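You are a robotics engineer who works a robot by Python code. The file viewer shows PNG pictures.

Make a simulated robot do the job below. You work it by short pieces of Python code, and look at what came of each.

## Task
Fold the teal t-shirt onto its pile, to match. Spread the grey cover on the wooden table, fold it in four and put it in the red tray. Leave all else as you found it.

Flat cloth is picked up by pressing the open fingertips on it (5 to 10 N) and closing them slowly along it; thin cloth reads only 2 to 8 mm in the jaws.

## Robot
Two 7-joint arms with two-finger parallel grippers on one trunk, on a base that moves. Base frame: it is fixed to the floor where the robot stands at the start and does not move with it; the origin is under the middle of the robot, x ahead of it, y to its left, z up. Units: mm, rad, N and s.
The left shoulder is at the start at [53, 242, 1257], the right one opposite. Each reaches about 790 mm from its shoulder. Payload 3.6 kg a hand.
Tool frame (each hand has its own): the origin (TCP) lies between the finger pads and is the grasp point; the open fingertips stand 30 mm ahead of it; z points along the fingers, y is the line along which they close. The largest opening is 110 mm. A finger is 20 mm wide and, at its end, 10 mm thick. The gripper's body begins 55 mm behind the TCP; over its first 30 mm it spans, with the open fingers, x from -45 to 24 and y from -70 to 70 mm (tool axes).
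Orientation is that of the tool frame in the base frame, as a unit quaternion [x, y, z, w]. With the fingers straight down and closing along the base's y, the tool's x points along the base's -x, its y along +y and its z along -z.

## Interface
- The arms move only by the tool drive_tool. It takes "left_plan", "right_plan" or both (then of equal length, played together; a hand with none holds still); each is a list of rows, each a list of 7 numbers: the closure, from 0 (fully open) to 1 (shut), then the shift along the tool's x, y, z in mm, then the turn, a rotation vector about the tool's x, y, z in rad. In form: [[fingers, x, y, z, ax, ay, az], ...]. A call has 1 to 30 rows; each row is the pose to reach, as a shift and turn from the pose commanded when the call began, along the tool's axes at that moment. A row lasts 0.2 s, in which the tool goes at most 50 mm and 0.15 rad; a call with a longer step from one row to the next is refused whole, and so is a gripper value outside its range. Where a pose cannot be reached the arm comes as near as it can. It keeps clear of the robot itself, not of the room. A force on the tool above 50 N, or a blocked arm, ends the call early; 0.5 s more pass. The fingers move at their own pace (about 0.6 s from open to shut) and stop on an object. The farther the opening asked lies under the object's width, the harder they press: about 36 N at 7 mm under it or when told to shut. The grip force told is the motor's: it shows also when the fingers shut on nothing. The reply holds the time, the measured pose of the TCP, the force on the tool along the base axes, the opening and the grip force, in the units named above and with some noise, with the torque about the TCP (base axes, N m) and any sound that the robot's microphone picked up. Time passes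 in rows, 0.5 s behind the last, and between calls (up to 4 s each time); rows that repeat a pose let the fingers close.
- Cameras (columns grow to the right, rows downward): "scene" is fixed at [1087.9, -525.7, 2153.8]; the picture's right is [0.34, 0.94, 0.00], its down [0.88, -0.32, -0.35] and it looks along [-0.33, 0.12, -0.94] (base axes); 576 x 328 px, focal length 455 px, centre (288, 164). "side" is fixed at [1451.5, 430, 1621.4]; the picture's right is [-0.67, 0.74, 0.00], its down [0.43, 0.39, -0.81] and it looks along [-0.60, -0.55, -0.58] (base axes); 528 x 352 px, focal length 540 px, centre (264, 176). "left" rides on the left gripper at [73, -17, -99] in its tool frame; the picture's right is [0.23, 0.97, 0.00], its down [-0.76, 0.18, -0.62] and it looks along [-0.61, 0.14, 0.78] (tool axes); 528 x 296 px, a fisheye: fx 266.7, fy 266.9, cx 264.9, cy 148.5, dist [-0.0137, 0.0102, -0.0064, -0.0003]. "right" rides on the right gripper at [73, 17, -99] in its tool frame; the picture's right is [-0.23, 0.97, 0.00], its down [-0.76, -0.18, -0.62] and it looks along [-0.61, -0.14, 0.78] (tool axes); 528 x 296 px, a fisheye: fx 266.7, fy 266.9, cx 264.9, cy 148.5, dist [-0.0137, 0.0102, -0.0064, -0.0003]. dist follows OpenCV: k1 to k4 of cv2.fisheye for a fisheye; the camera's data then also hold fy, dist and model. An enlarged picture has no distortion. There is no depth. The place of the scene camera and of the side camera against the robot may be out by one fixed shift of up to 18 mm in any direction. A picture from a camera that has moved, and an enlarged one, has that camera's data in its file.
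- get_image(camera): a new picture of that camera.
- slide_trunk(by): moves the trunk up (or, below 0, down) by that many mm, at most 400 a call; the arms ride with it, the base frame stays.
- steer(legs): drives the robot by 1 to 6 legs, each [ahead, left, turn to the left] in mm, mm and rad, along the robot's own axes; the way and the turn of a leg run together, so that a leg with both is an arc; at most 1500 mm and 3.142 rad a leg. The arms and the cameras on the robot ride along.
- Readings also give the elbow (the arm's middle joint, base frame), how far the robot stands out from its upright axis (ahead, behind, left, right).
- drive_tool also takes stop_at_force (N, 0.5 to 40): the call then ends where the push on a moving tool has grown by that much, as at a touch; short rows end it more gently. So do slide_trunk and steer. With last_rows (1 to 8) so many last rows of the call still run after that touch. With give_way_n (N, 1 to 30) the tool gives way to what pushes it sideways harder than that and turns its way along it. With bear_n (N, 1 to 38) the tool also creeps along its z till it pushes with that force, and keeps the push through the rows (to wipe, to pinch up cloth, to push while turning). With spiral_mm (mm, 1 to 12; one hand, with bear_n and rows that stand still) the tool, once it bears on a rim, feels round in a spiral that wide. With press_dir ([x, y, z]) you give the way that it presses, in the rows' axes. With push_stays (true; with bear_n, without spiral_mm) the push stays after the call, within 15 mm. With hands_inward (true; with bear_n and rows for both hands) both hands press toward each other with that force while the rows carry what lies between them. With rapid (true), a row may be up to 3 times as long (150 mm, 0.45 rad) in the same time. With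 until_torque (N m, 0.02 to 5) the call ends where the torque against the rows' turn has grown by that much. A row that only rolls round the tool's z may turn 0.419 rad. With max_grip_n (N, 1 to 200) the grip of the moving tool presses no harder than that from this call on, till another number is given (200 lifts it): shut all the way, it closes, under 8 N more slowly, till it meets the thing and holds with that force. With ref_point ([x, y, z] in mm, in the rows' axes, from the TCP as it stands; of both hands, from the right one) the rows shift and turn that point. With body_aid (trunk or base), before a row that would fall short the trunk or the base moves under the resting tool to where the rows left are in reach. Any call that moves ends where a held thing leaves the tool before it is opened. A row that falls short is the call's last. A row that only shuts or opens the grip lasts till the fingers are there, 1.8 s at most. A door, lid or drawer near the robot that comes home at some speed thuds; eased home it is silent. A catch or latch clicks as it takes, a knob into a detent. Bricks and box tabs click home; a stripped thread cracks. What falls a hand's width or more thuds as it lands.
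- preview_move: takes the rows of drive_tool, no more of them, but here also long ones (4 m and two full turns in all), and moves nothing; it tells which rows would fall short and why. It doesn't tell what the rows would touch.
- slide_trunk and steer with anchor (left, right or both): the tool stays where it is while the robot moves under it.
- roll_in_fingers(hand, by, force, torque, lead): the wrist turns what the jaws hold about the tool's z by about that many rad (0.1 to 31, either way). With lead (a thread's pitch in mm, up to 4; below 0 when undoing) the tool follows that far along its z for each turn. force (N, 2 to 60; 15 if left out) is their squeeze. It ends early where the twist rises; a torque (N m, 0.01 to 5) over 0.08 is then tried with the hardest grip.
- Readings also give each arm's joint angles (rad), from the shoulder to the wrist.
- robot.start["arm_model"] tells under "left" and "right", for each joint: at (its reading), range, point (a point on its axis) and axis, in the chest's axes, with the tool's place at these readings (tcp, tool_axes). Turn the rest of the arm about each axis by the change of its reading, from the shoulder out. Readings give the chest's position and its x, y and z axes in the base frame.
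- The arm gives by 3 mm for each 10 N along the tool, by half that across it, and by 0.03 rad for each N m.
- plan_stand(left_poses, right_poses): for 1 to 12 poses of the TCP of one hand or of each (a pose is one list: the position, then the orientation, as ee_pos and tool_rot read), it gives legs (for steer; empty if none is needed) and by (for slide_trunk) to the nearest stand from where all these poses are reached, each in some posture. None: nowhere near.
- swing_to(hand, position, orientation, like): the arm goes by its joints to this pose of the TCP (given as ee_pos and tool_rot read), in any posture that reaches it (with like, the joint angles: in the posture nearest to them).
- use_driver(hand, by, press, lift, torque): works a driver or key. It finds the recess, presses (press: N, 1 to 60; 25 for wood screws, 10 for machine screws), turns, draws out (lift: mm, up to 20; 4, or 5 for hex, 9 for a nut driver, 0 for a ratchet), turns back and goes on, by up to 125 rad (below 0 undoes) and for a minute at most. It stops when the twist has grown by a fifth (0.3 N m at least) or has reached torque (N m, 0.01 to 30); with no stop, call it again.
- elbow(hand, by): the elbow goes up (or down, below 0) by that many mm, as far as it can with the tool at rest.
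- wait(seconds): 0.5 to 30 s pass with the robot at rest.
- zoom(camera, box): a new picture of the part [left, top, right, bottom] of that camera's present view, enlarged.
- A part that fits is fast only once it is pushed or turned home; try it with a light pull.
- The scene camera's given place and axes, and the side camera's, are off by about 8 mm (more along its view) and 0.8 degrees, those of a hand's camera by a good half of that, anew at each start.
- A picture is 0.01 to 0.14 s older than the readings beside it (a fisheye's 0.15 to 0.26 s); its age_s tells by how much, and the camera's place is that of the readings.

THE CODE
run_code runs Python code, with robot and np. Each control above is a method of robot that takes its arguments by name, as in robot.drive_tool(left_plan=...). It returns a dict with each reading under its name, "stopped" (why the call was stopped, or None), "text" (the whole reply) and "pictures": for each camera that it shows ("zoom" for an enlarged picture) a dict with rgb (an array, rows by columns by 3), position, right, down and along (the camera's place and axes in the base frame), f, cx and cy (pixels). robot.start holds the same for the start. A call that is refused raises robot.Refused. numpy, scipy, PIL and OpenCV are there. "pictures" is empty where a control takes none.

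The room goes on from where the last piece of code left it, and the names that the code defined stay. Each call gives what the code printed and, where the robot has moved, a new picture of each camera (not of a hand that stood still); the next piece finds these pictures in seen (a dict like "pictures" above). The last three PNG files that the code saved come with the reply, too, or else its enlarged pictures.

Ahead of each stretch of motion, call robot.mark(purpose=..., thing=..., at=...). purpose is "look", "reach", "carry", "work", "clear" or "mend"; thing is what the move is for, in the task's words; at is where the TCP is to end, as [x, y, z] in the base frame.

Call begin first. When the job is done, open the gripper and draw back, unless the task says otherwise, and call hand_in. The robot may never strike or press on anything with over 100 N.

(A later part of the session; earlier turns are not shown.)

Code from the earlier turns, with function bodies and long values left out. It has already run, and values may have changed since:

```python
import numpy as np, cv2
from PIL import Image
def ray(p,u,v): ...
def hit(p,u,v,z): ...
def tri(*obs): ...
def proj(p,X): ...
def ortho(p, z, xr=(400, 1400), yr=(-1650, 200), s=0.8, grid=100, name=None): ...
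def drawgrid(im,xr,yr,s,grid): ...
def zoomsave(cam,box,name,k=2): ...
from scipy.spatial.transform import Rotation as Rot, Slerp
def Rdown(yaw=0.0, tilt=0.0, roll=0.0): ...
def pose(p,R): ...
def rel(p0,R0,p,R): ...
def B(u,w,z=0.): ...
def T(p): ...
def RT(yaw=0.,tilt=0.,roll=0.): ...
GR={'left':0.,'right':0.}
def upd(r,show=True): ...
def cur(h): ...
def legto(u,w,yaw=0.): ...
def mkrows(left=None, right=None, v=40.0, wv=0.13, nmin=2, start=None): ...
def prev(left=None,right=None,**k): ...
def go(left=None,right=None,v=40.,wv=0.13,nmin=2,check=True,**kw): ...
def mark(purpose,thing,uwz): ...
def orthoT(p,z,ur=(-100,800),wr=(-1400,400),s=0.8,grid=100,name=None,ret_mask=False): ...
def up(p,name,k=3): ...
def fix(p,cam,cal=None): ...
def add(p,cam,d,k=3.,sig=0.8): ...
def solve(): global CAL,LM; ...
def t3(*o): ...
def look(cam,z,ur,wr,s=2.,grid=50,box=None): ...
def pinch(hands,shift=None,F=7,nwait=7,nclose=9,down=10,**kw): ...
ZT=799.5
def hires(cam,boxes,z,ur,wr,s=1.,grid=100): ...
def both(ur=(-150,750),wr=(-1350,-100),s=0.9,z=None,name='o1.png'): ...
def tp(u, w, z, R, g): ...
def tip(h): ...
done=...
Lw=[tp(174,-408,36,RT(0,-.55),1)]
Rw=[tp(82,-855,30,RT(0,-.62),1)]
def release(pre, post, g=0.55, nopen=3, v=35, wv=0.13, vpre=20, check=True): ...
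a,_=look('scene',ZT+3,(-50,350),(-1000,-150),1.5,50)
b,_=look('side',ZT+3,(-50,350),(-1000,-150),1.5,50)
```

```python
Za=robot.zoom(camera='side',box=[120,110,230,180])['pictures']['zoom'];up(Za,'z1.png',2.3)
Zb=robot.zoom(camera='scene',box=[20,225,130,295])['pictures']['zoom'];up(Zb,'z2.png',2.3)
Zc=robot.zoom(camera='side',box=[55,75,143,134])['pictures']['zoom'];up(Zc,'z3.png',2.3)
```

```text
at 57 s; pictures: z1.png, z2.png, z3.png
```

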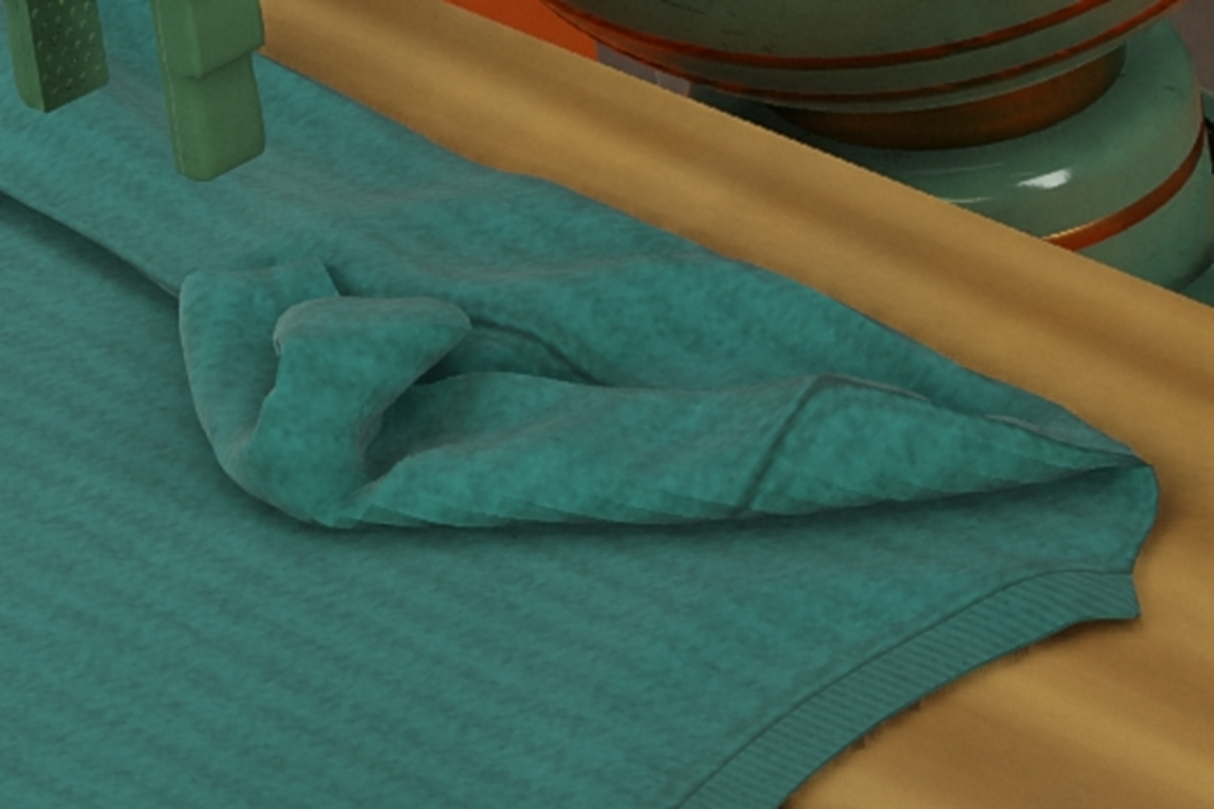

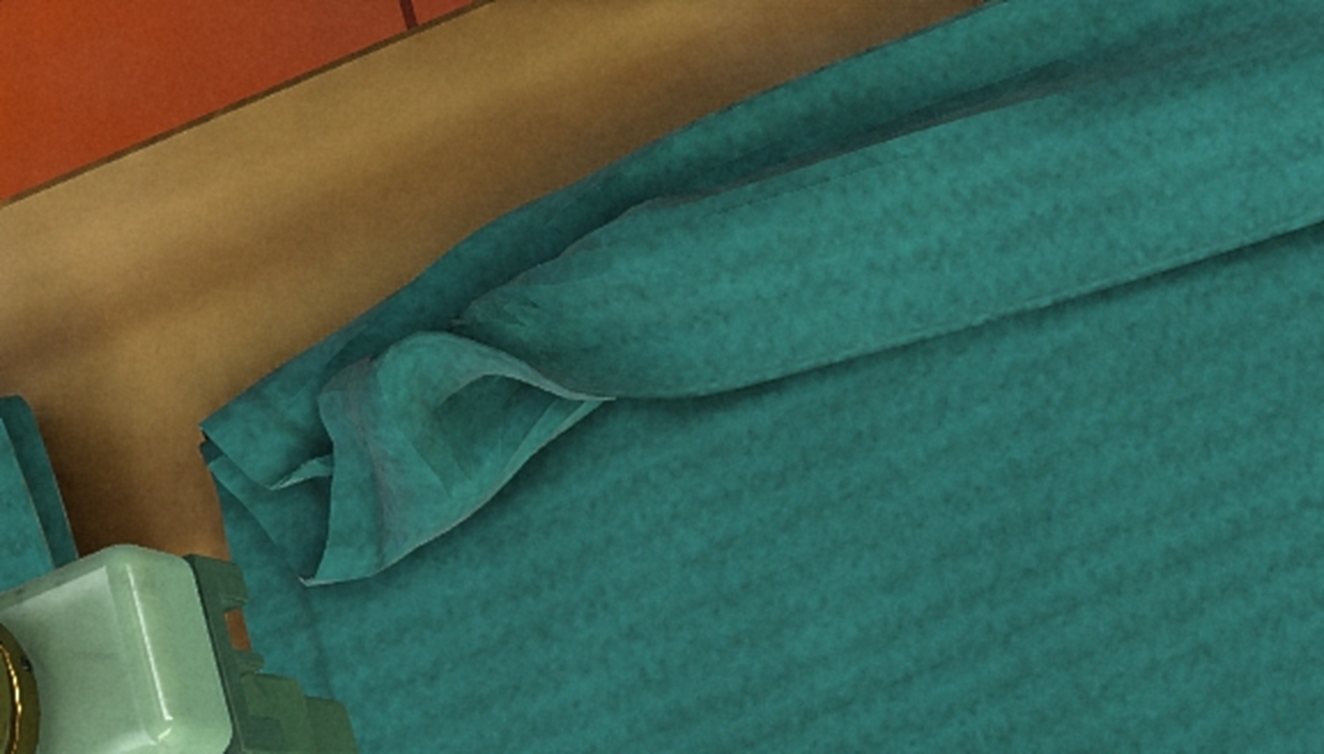

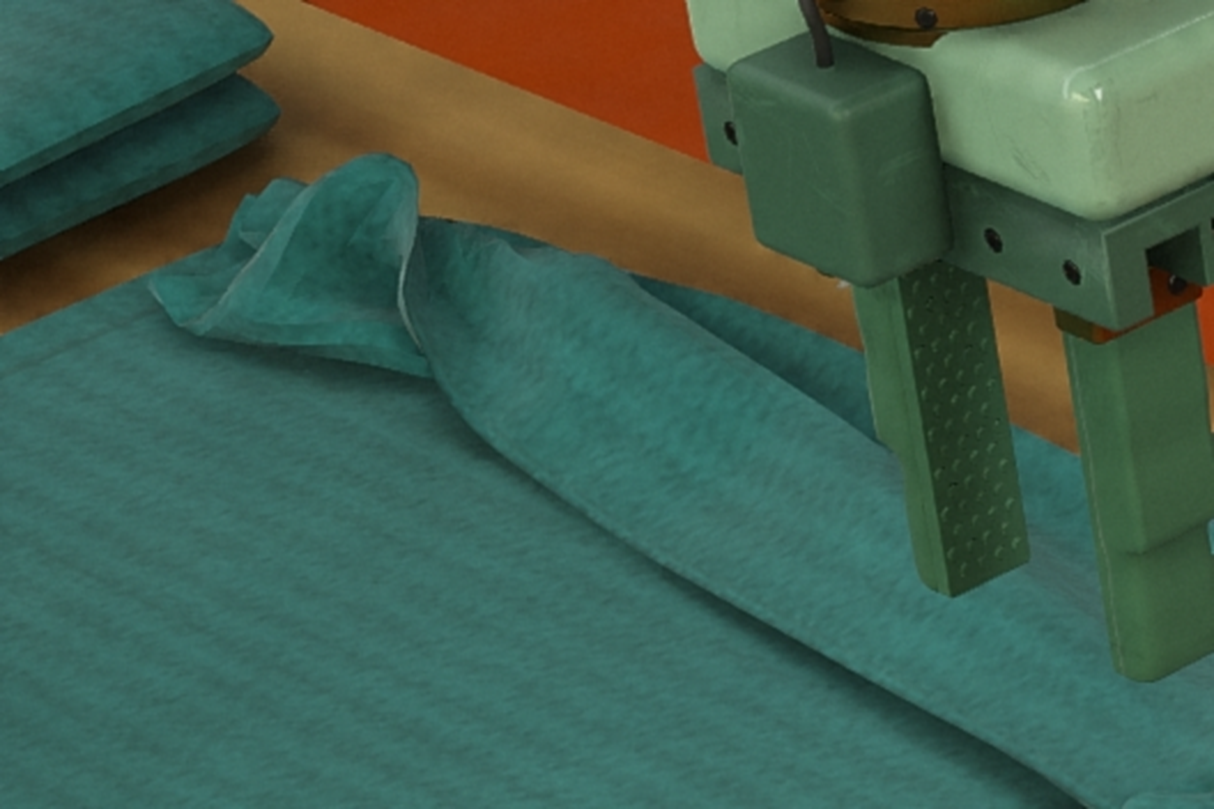

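```python
Zd=robot.zoom(camera='left',box=[120,0,420,20])['pictures']['zoom'];up(Zd,'z1.png',2)
Ze=robot.zoom(camera='right',box=[140,0,440,20])['pictures']['zoom'];up(Ze,'z2.png',2)
Zpile=robot.zoom(camera='right',box=[0,0,220,200])['pictures']['zoom']
orthoT(fix(Zpile,'right'),830,(-50,450),(-1400,-850),1.8,50,name='z3.png');
```

```text
at 57 s; pictures: z1.png, z2.png, z3.png
```

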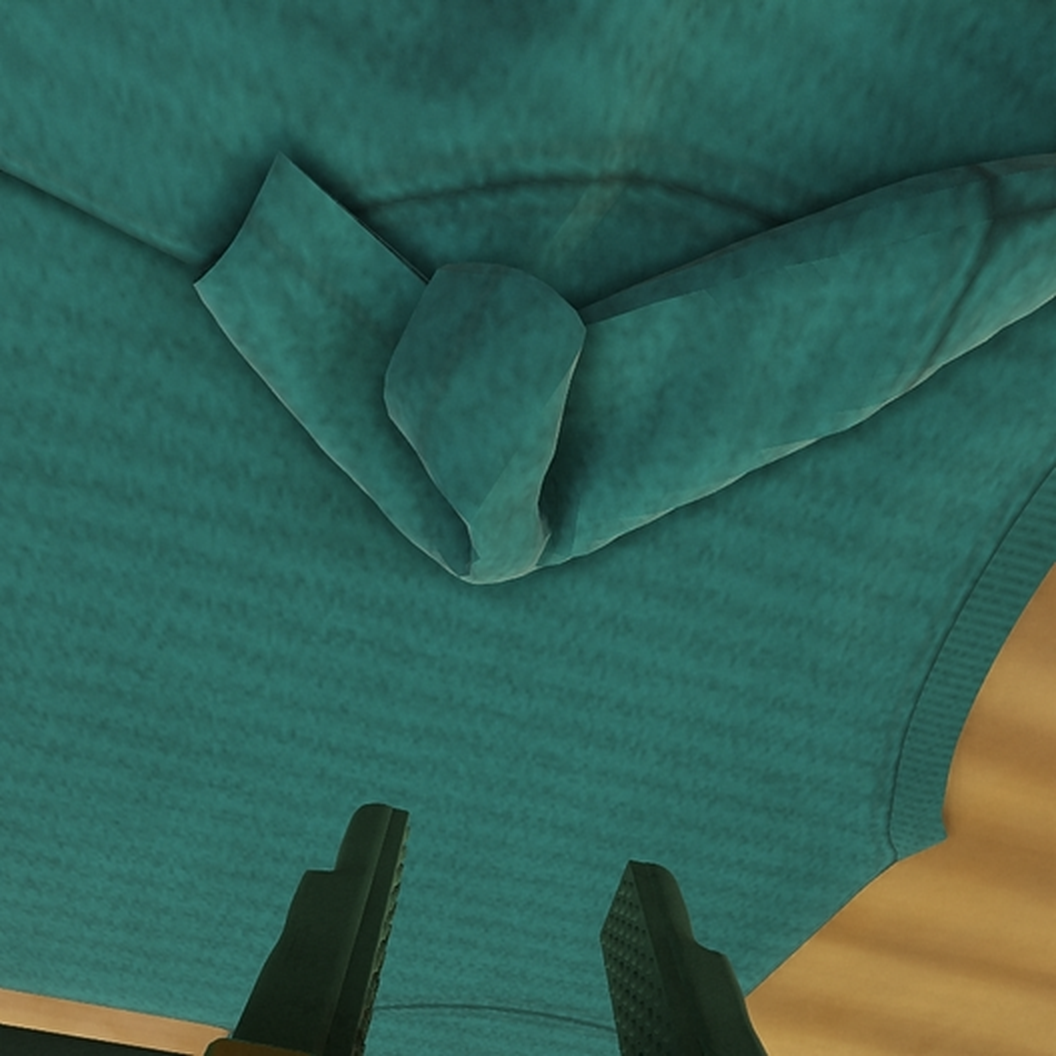

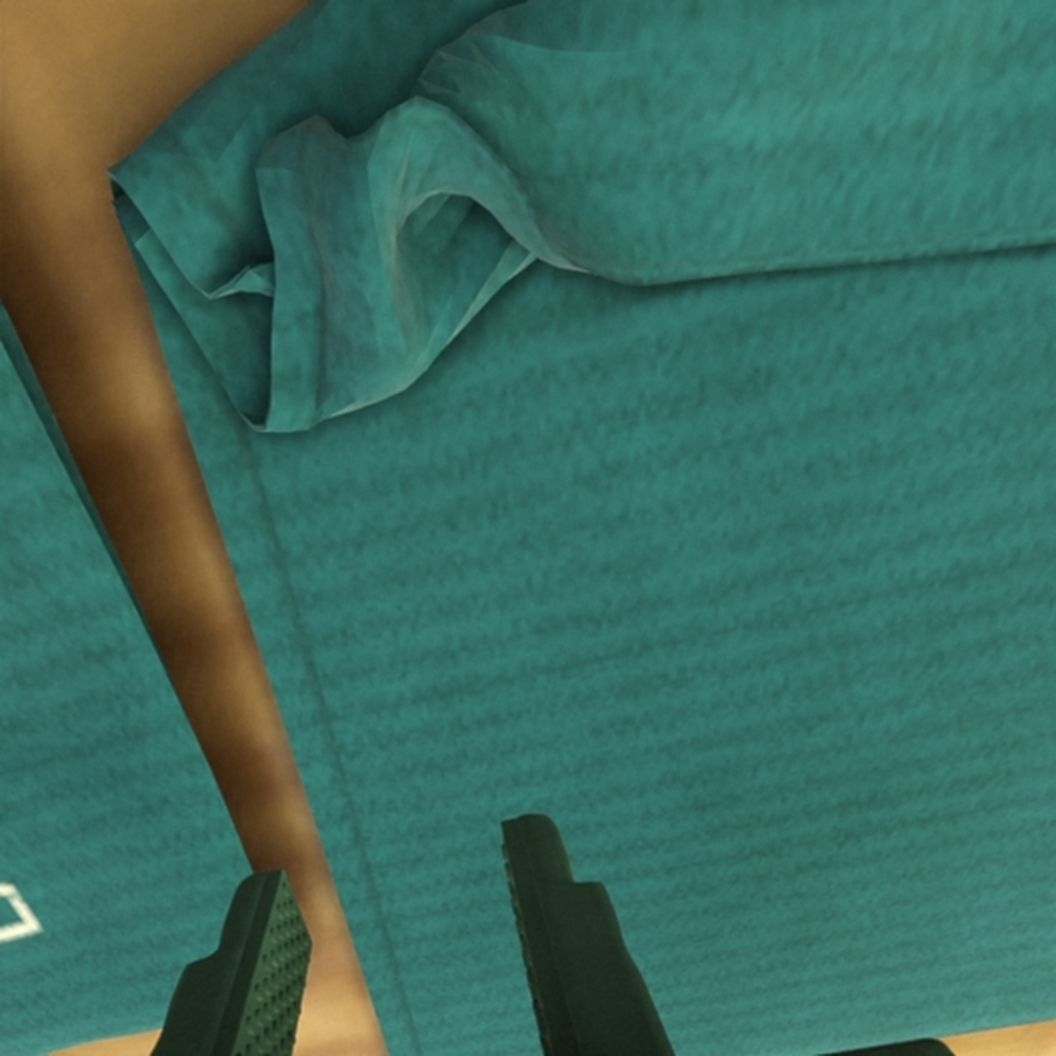

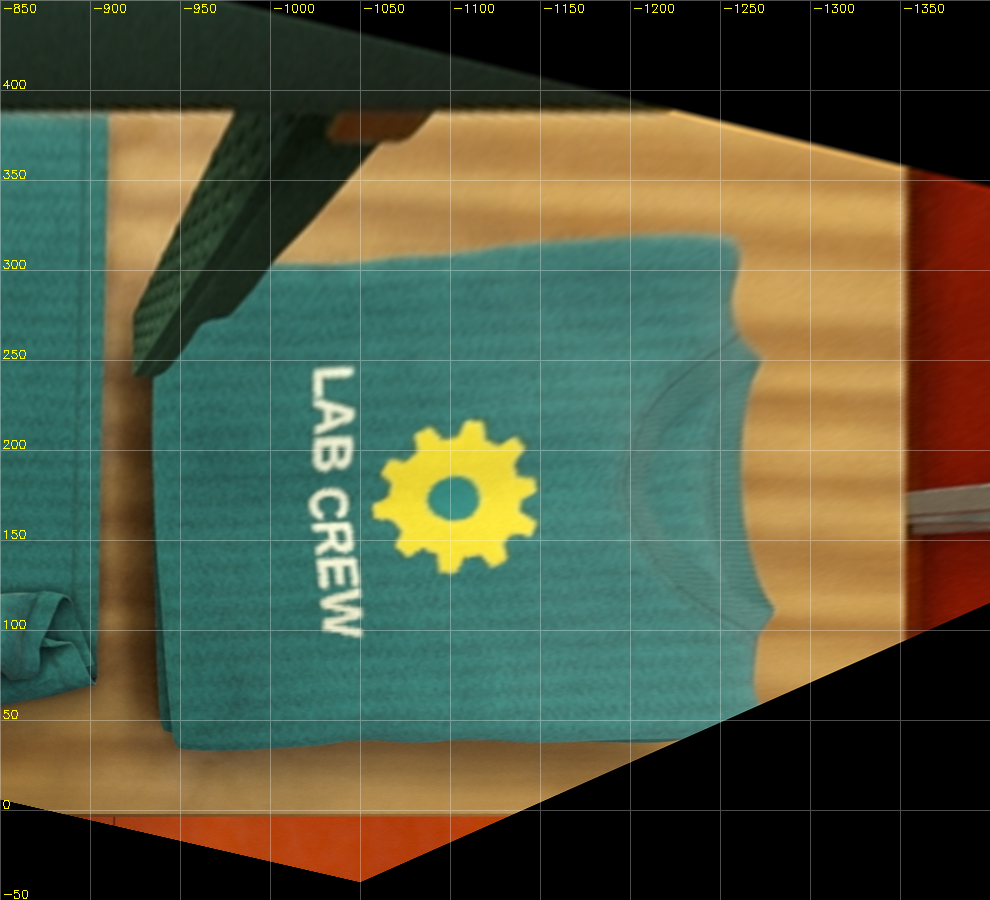

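```python
def t3z(*o):
    X,e=t3(*o);X=X.copy();X[2]-=ZT;return X.round(0),e
print('hem fwd',t3z((Ze,'right',255,428,2),(Zb,'scene',303,582,2.3),(Zc,'side',150,285,2.3)))
print('hem fold',t3z((Ze,'right',110,175,2),(Zb,'scene',201,427,2.3)))
print('corner?',t3z((Ze,'right',260,165,2),(Zb,'scene',320,400,2.3)))
print('corner2?',t3z((Ze,'right',318,117,2),(Zb,'scene',365,358,2.3)))
print('ridge top',t3z((Ze,'right',418,98,2),(Zb,'scene',430,333,2.3),(Zc,'side',385,155,2.3)))
print('arch',t3z((Ze,'right',445,192,2),(Zb,'scene',490,372,2.3)))
print('pleat',t3z((Ze,'right',210,297,2),(Zb,'scene',273,488,2.3)))
print('pleat2',t3z((Ze,'right',272,275,2),(Zb,'scene',331,465,2.3)))
print('junction',t3z((Ze,'right',538,258,2),(Zb,'scene',600,400,2.3),(Zc,'side',432,375,2.3)))
print('bulge',t3z((Ze,'right',490,20,2),(Zb,'scene',640,205,2.3)))
print('sleeve low',t3z((Zd,'left',281,153,2),(Za,'side',322,260,2.3)))
print('armpit',t3z((Zd,'left',195,285,2),(Za,'side',180,295,2.3)))
print('shoulder',t3z((Zd,'left',985,168,2),(Za,'side',820,376,2.3)))
print('shoulder seam front',t3z((Zd,'left',915,385,2),(Za,'side',745,514,2.3)))
print('apex',t3z((Zd,'left',490,582,2),(Za,'side',265,500,2.3)))
for q in [(440,265),(520,268),(585,325),(385,395)]:
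    print('blob',q,t3z((Zd,'left',*q,2),(Za,'side',468,322,2.3)),t3z((Zd,'left',*q,2),(Za,'side',275,335,2.3)))
a=orthoT(fix(Zd,'left'),ZT+10,(30,310),(-540,-240),2.2,20);b=orthoT(fix(Ze,'right'),ZT+10,(0,280),(-960,-700),2.2,20)
Image.fromarray(np.hstack([a,b])).save('o1.png')
```

```text
hem fwd (array([ 118., -892.,    8.]), [1.2, 1.6, 0.6])
hem fold (array([  67., -907.,   13.]), [0.5, 0.5])
corner? (array([  77., -871.,   24.]), [1.3, 1.3])
corner2? (array([  73., -856.,   30.]), [0.4, 0.4])
ridge top (array([  80., -835.,   44.]), [1.8, 2.1, 3.0])
arch (array([  88., -830.,   19.]), [0.3, 0.3])
pleat (array([  92., -891.,   16.]), [0.5, 0.5])
pleat2 (array([  92., -875.,   17.]), [1.0, 1.0])
junction (array([ 102., -809.,    3.]), [1.2, 2.1, 1.4])
bulge (array([  43., -806.,  -45.]), [7.1, 7.1])
sleeve low (array([ 129., -481.,   21.]), [1.5, 1.5])
armpit (array([ 157., -504.,   15.]), [0.0, 0.0])
shoulder (array([  99., -328.,   27.]), [0.4, 0.4])
shoulder seam front (array([ 136., -317.,   10.]), [3.1, 3.1])
apex (array([ 206., -418.,   11.]), [0.6, 0.6])
blob (440, 265) (array([ 132., -437.,   17.]), [10.5, 10.5]) (array([ 151., -452.,   21.]), [13.9, 13.9])
blob (520, 268) (array([ 134., -423.,   25.]), [3.1, 3.1]) (array([ 154., -437.,   32.]), [20.9, 20.9])
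blob (585, 325) (array([ 144., -407.,   36.]), [0.1, 0.1]) (array([ 164., -421.,   43.]), [23.5, 23.5])
blob (385, 395) (array([ 150., -436.,   29.]), [23.8, 23.8]) (array([ 168., -453.,   27.]), [0.4, 0.4])
at 57 s; pictures: o1.png
```

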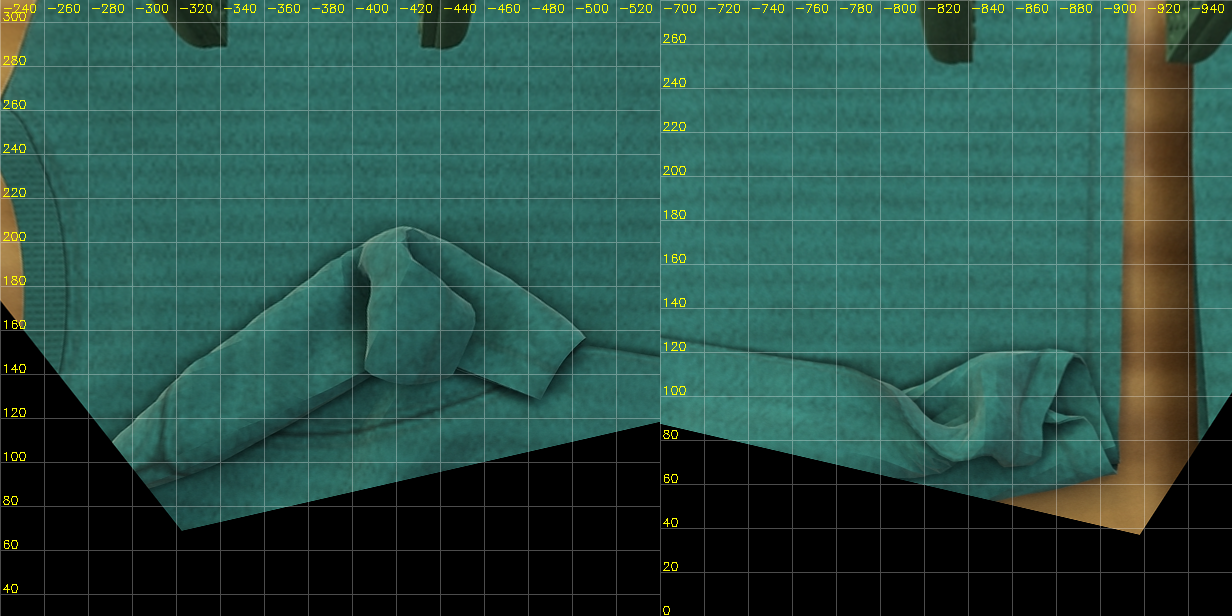

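```python
Lw=[tp(160,-406,105,RT(0,0),.7),tp(108,-408,52,RT(0,0),.8)]
Rw=[tp(125,-870,115,RT(0,0),.6),tp(80,-868,68,RT(0,0),.6)]
if prev(Lw,Rw):
    mark('mend','teal t-shirt',Rw[-1][0])
    r=go(Lw,Rw)
    Zd=robot.zoom(camera='left',box=[120,40,420,200])['pictures']['zoom'];up(Zd,'z1.png',2)
    Ze2=robot.zoom(camera='right',box=[180,20,360,150])['pictures']['zoom'];up(Ze2,'z2.png',2.4)
```

```text
5 rows: every row is in reach
left uwz [ 107.3 -407.7  881.3] F [0.2, 0.0, 0.4] w 21.8 gf 0.1 elb [   6. -145. 1144.]
right uwz [  79.6 -868.1  898.2] F [0.2, 0.2, -0.1] w 43.9 gf 0.0 elb [    5. -1147.  1061.]
stopped: None | base [-272. -643.] 0.007 chest z 1089.5 t 58.5
["left joints allow a turn about the tool's z of: [5.411, -1.396]", "right joints allow a turn about the tool's z of: [5.934, -0.698]"]
at 59 s; pictures: scene, right, left, side, z1.png, z2.png
```

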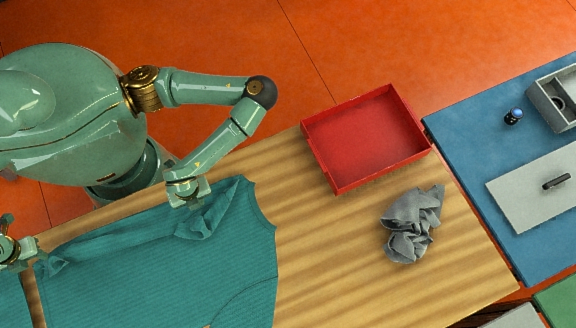

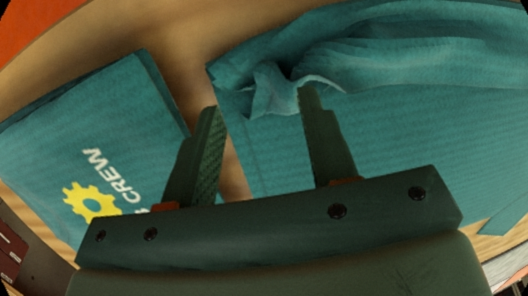

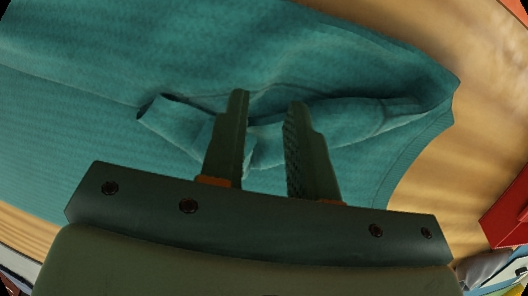

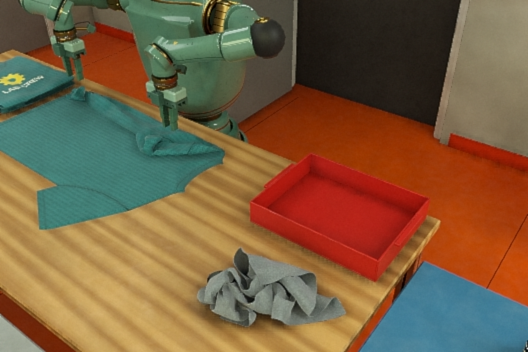

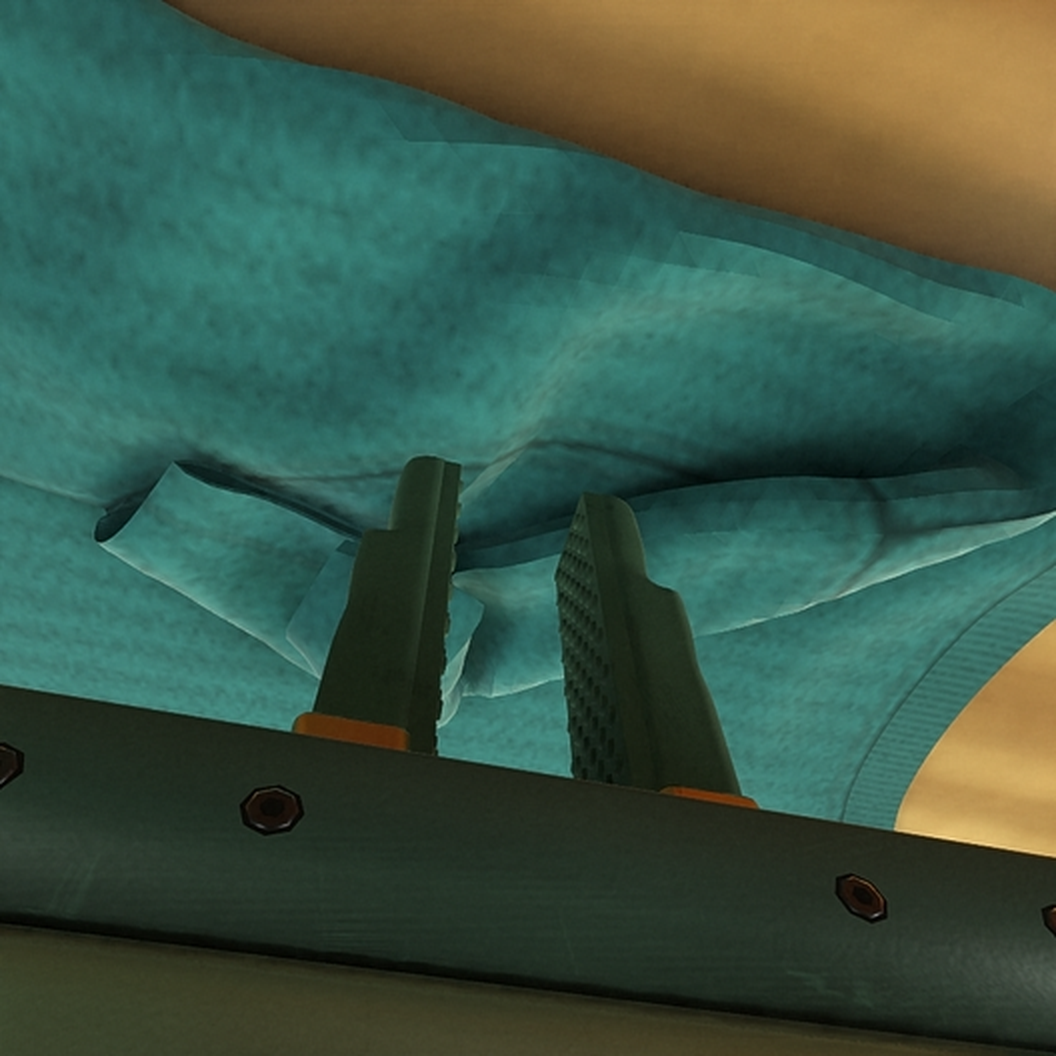

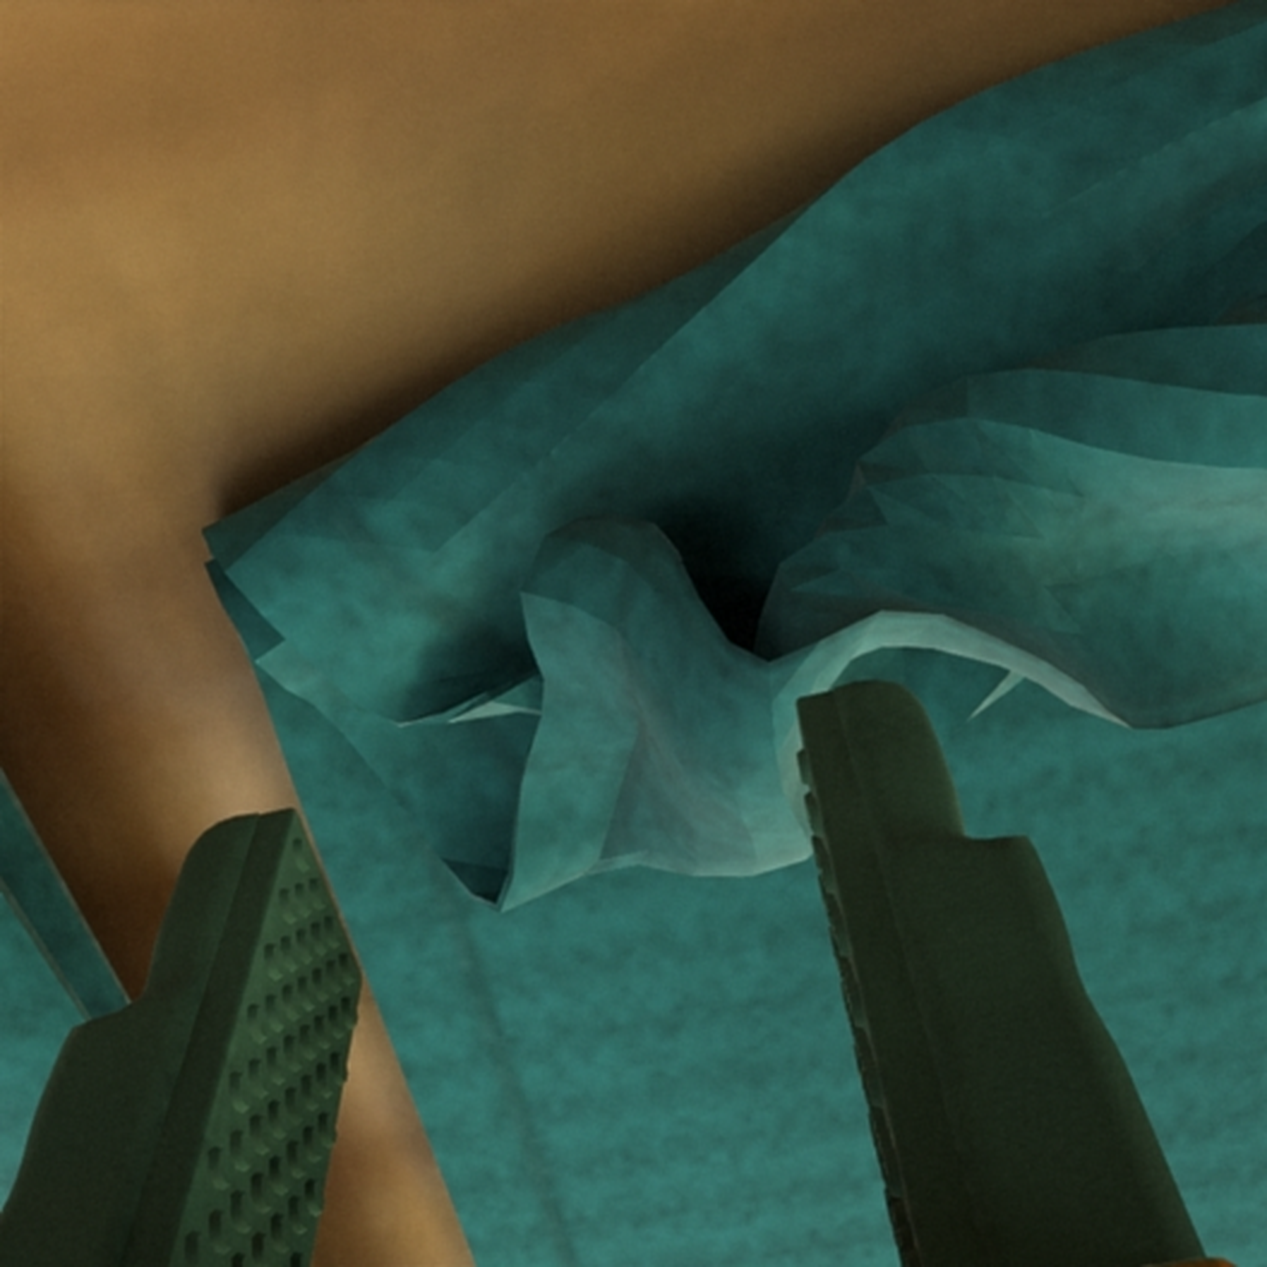

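```python
Lw=[tp(106,-407,22,RT(),.8),tp(112,-406,8,RT(),.8),tp(165,-404,7,RT(),.62),tp(232,-402,7,RT(0,-.1),.4)]
Rw=[tp(57,-850,45,RT(),.95),tp(58,-850,11,RT(),.95),tp(88,-856,8,RT(),.9),tp(125,-866,8,RT(0,-.1),.75)]
if prev(Lw,Rw,v=14):
    mark('mend','teal t-shirt',Lw[-1][0])
    r=go(Lw,Rw,v=14)
    Za=robot.zoom(camera='side',box=[55,70,235,190])['pictures']['zoom'];up(Za,'z1.png',2.5)
    Zb=robot.zoom(camera='scene',box=[20,165,290,320])['pictures']['zoom'];up(Zb,'z2.png',2.3)
```

```text
16 rows: right hand would fall short: row 1, 2, 3, 4, 5, 6, 7 (row 1: joint 4 at its end (1 is at the shoulder); short by 6.0 mm and 0.0 rad; another posture of the arm reaches the last pose; with body_aid the robot looks for a place from which the rows are in reach)
at 59 s; pictures: scene, side
```

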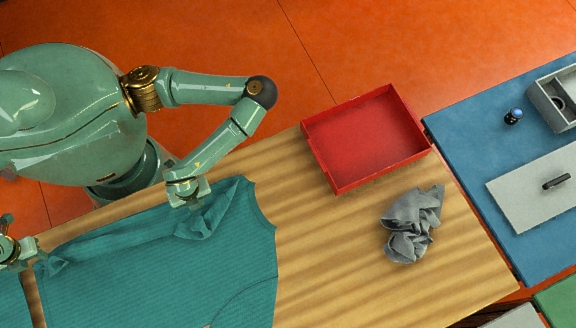

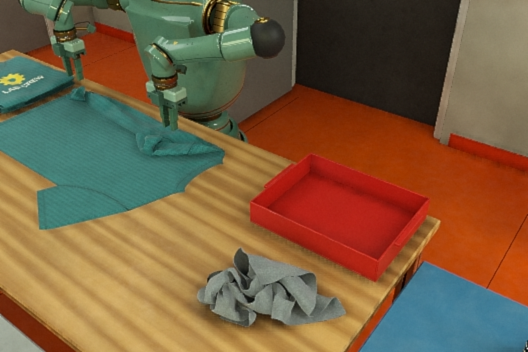

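```python
Rw=[tp(55,-850,45,RT(0,-.16),.95),tp(56,-850,12,RT(0,-.16),.95),tp(88,-856,9,RT(0,-.12),.9),tp(125,-866,9,RT(0,-.1),.75)]
if prev(Lw,Rw,v=14):
    mark('mend','teal t-shirt',Lw[-1][0])
    r=go(Lw,Rw,v=14)
    Za=robot.zoom(camera='side',box=[55,70,235,190])['pictures']['zoom'];up(Za,'z1.png',2.5)
    Zb=robot.zoom(camera='scene',box=[20,165,290,320])['pictures']['zoom'];up(Zb,'z2.png',2.3)
```

```text
15 rows: every row is in reach
left uwz [ 235.3 -402.2  836.3] F [-0.7, -0.3, 0.9] w 63.8 gf 0.6 elb [  71. -197. 1118.]
right uwz [ 129.1 -865.8  838.2] F [-0.3, -0.2, 0.3] w 25.6 gf 0.3 elb [   26. -1128.  1036.]
stopped: None | base [-272. -643.] 0.007 chest z 1089.5 t 62.3
["left joints allow a turn about the tool's z of: [5.061, -1.92]", "right joints allow a turn about the tool's z of: [5.934, -0.524]"]
at 62 s; pictures: scene, right, left, side, z1.png, z2.png
```

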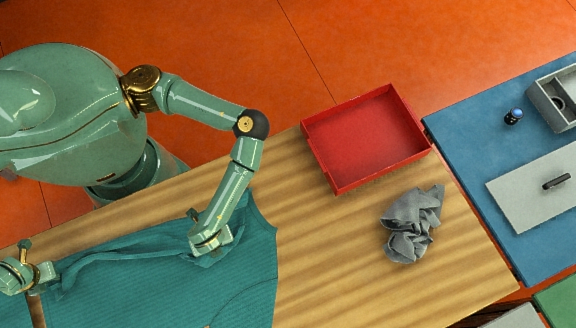

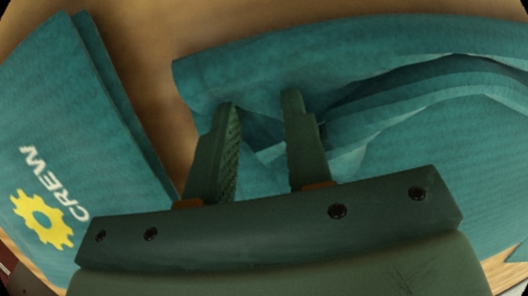

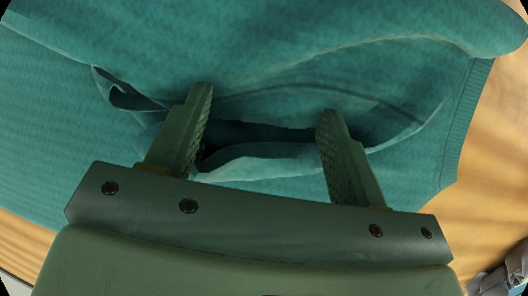

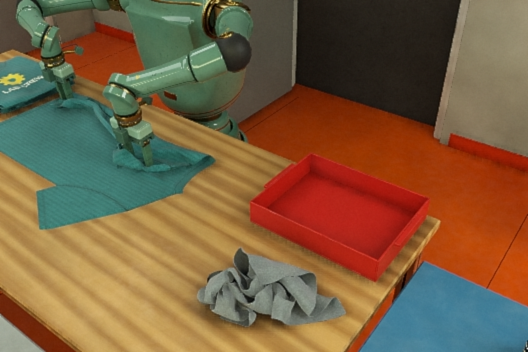

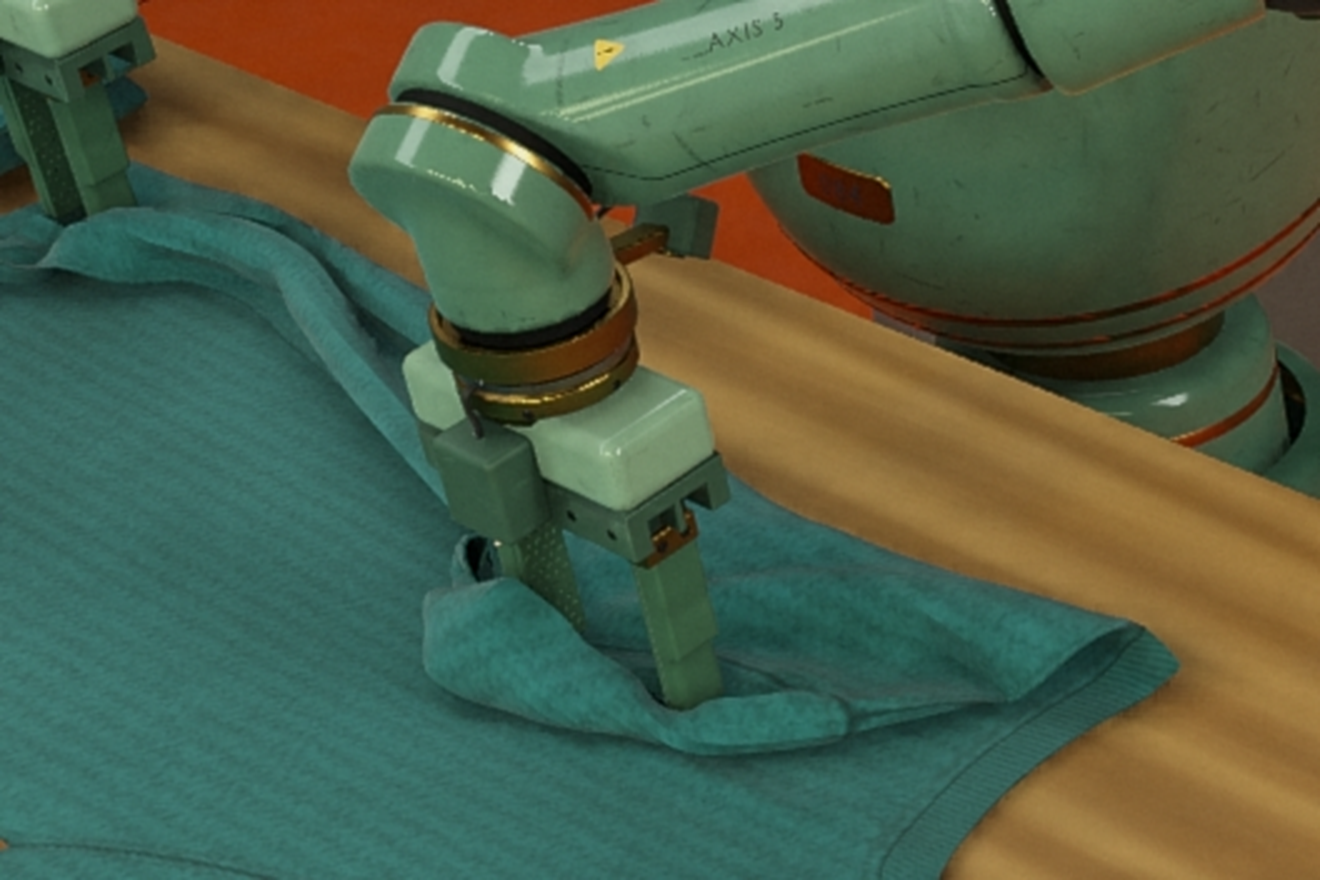

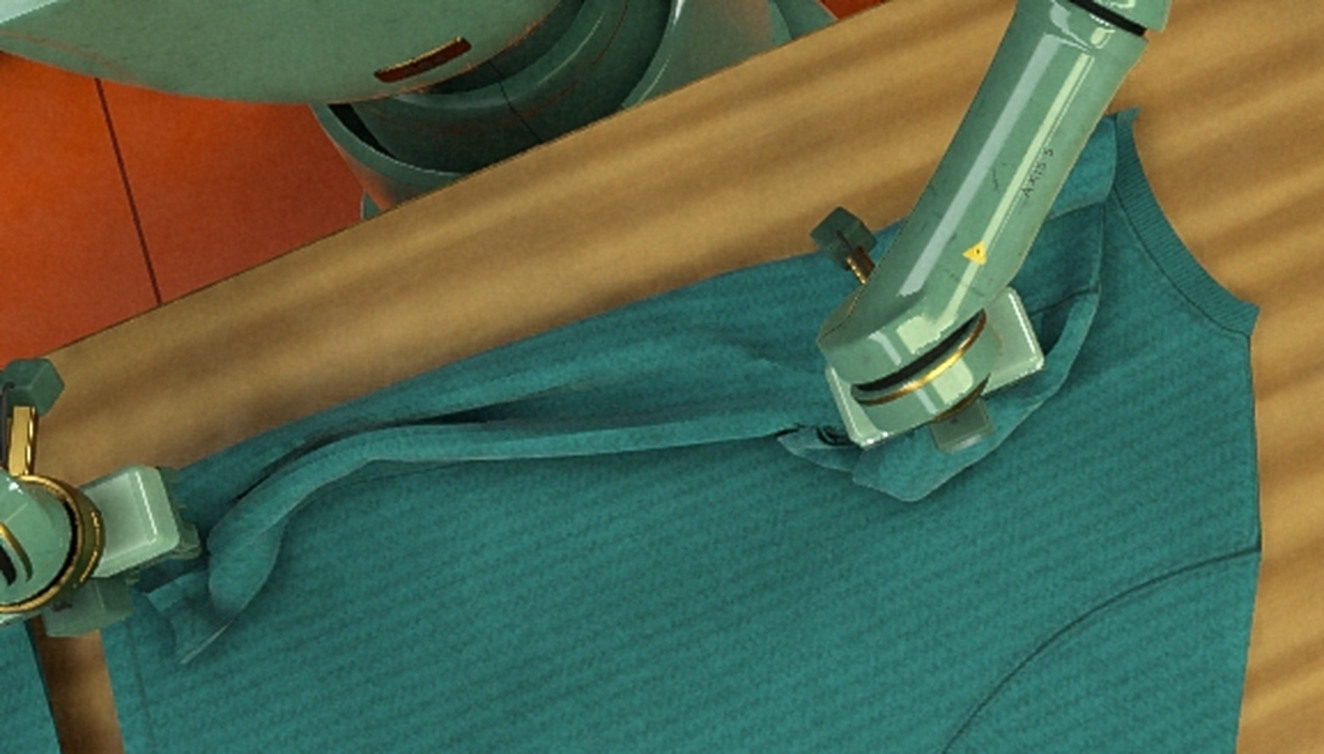

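```python
Lw=[tp(228,-402,50,RT(0,-.1),.45),tp(240,-408,80,RT(.7,0),.5),tp(258,-415,78,RT(1.5,0),.55)]
Rw=[tp(122,-866,52,RT(0,-.1),.75),tp(128,-862,78,RT(-.7,0),.65),tp(140,-852,72,RT(-1.5,0),.55)]
if prev(Lw,Rw,v=30):
    mark('mend','teal t-shirt',Lw[-1][0])
    r=go(Lw,Rw,v=30)
    Zd=robot.zoom(camera='left',box=[120,20,420,200])['pictures']['zoom'];up(Zd,'z1.png',2)
    Ze=robot.zoom(camera='right',box=[120,20,400,200])['pictures']['zoom'];up(Ze,'z2.png',2)
    Za=robot.zoom(camera='side',box=[45,75,225,195])['pictures']['zoom'];up(Za,'z3.png',2.5)
```

```text
17 rows: every row is in reach
left uwz [ 257.9 -415.5  907.7] F [0.2, 0.2, 0.1] w 48.7 gf 0.0 elb [  67. -224. 1202.]
right uwz [ 139.5 -852.3  901.3] F [0.0, -0.2, -0.1] w 50.4 gf 0.1 elb [   38. -1116.  1027.]
stopped: None | base [-272. -643.] 0.007 chest z 1088.5 t 66.5
["left joints allow a turn about the tool's z of: [6.283, -0.349]", "right joints allow a turn about the tool's z of: [4.363, -2.094]"]
at 67 s; pictures: scene, right, left, side, z1.png, z2.png, z3.png
```

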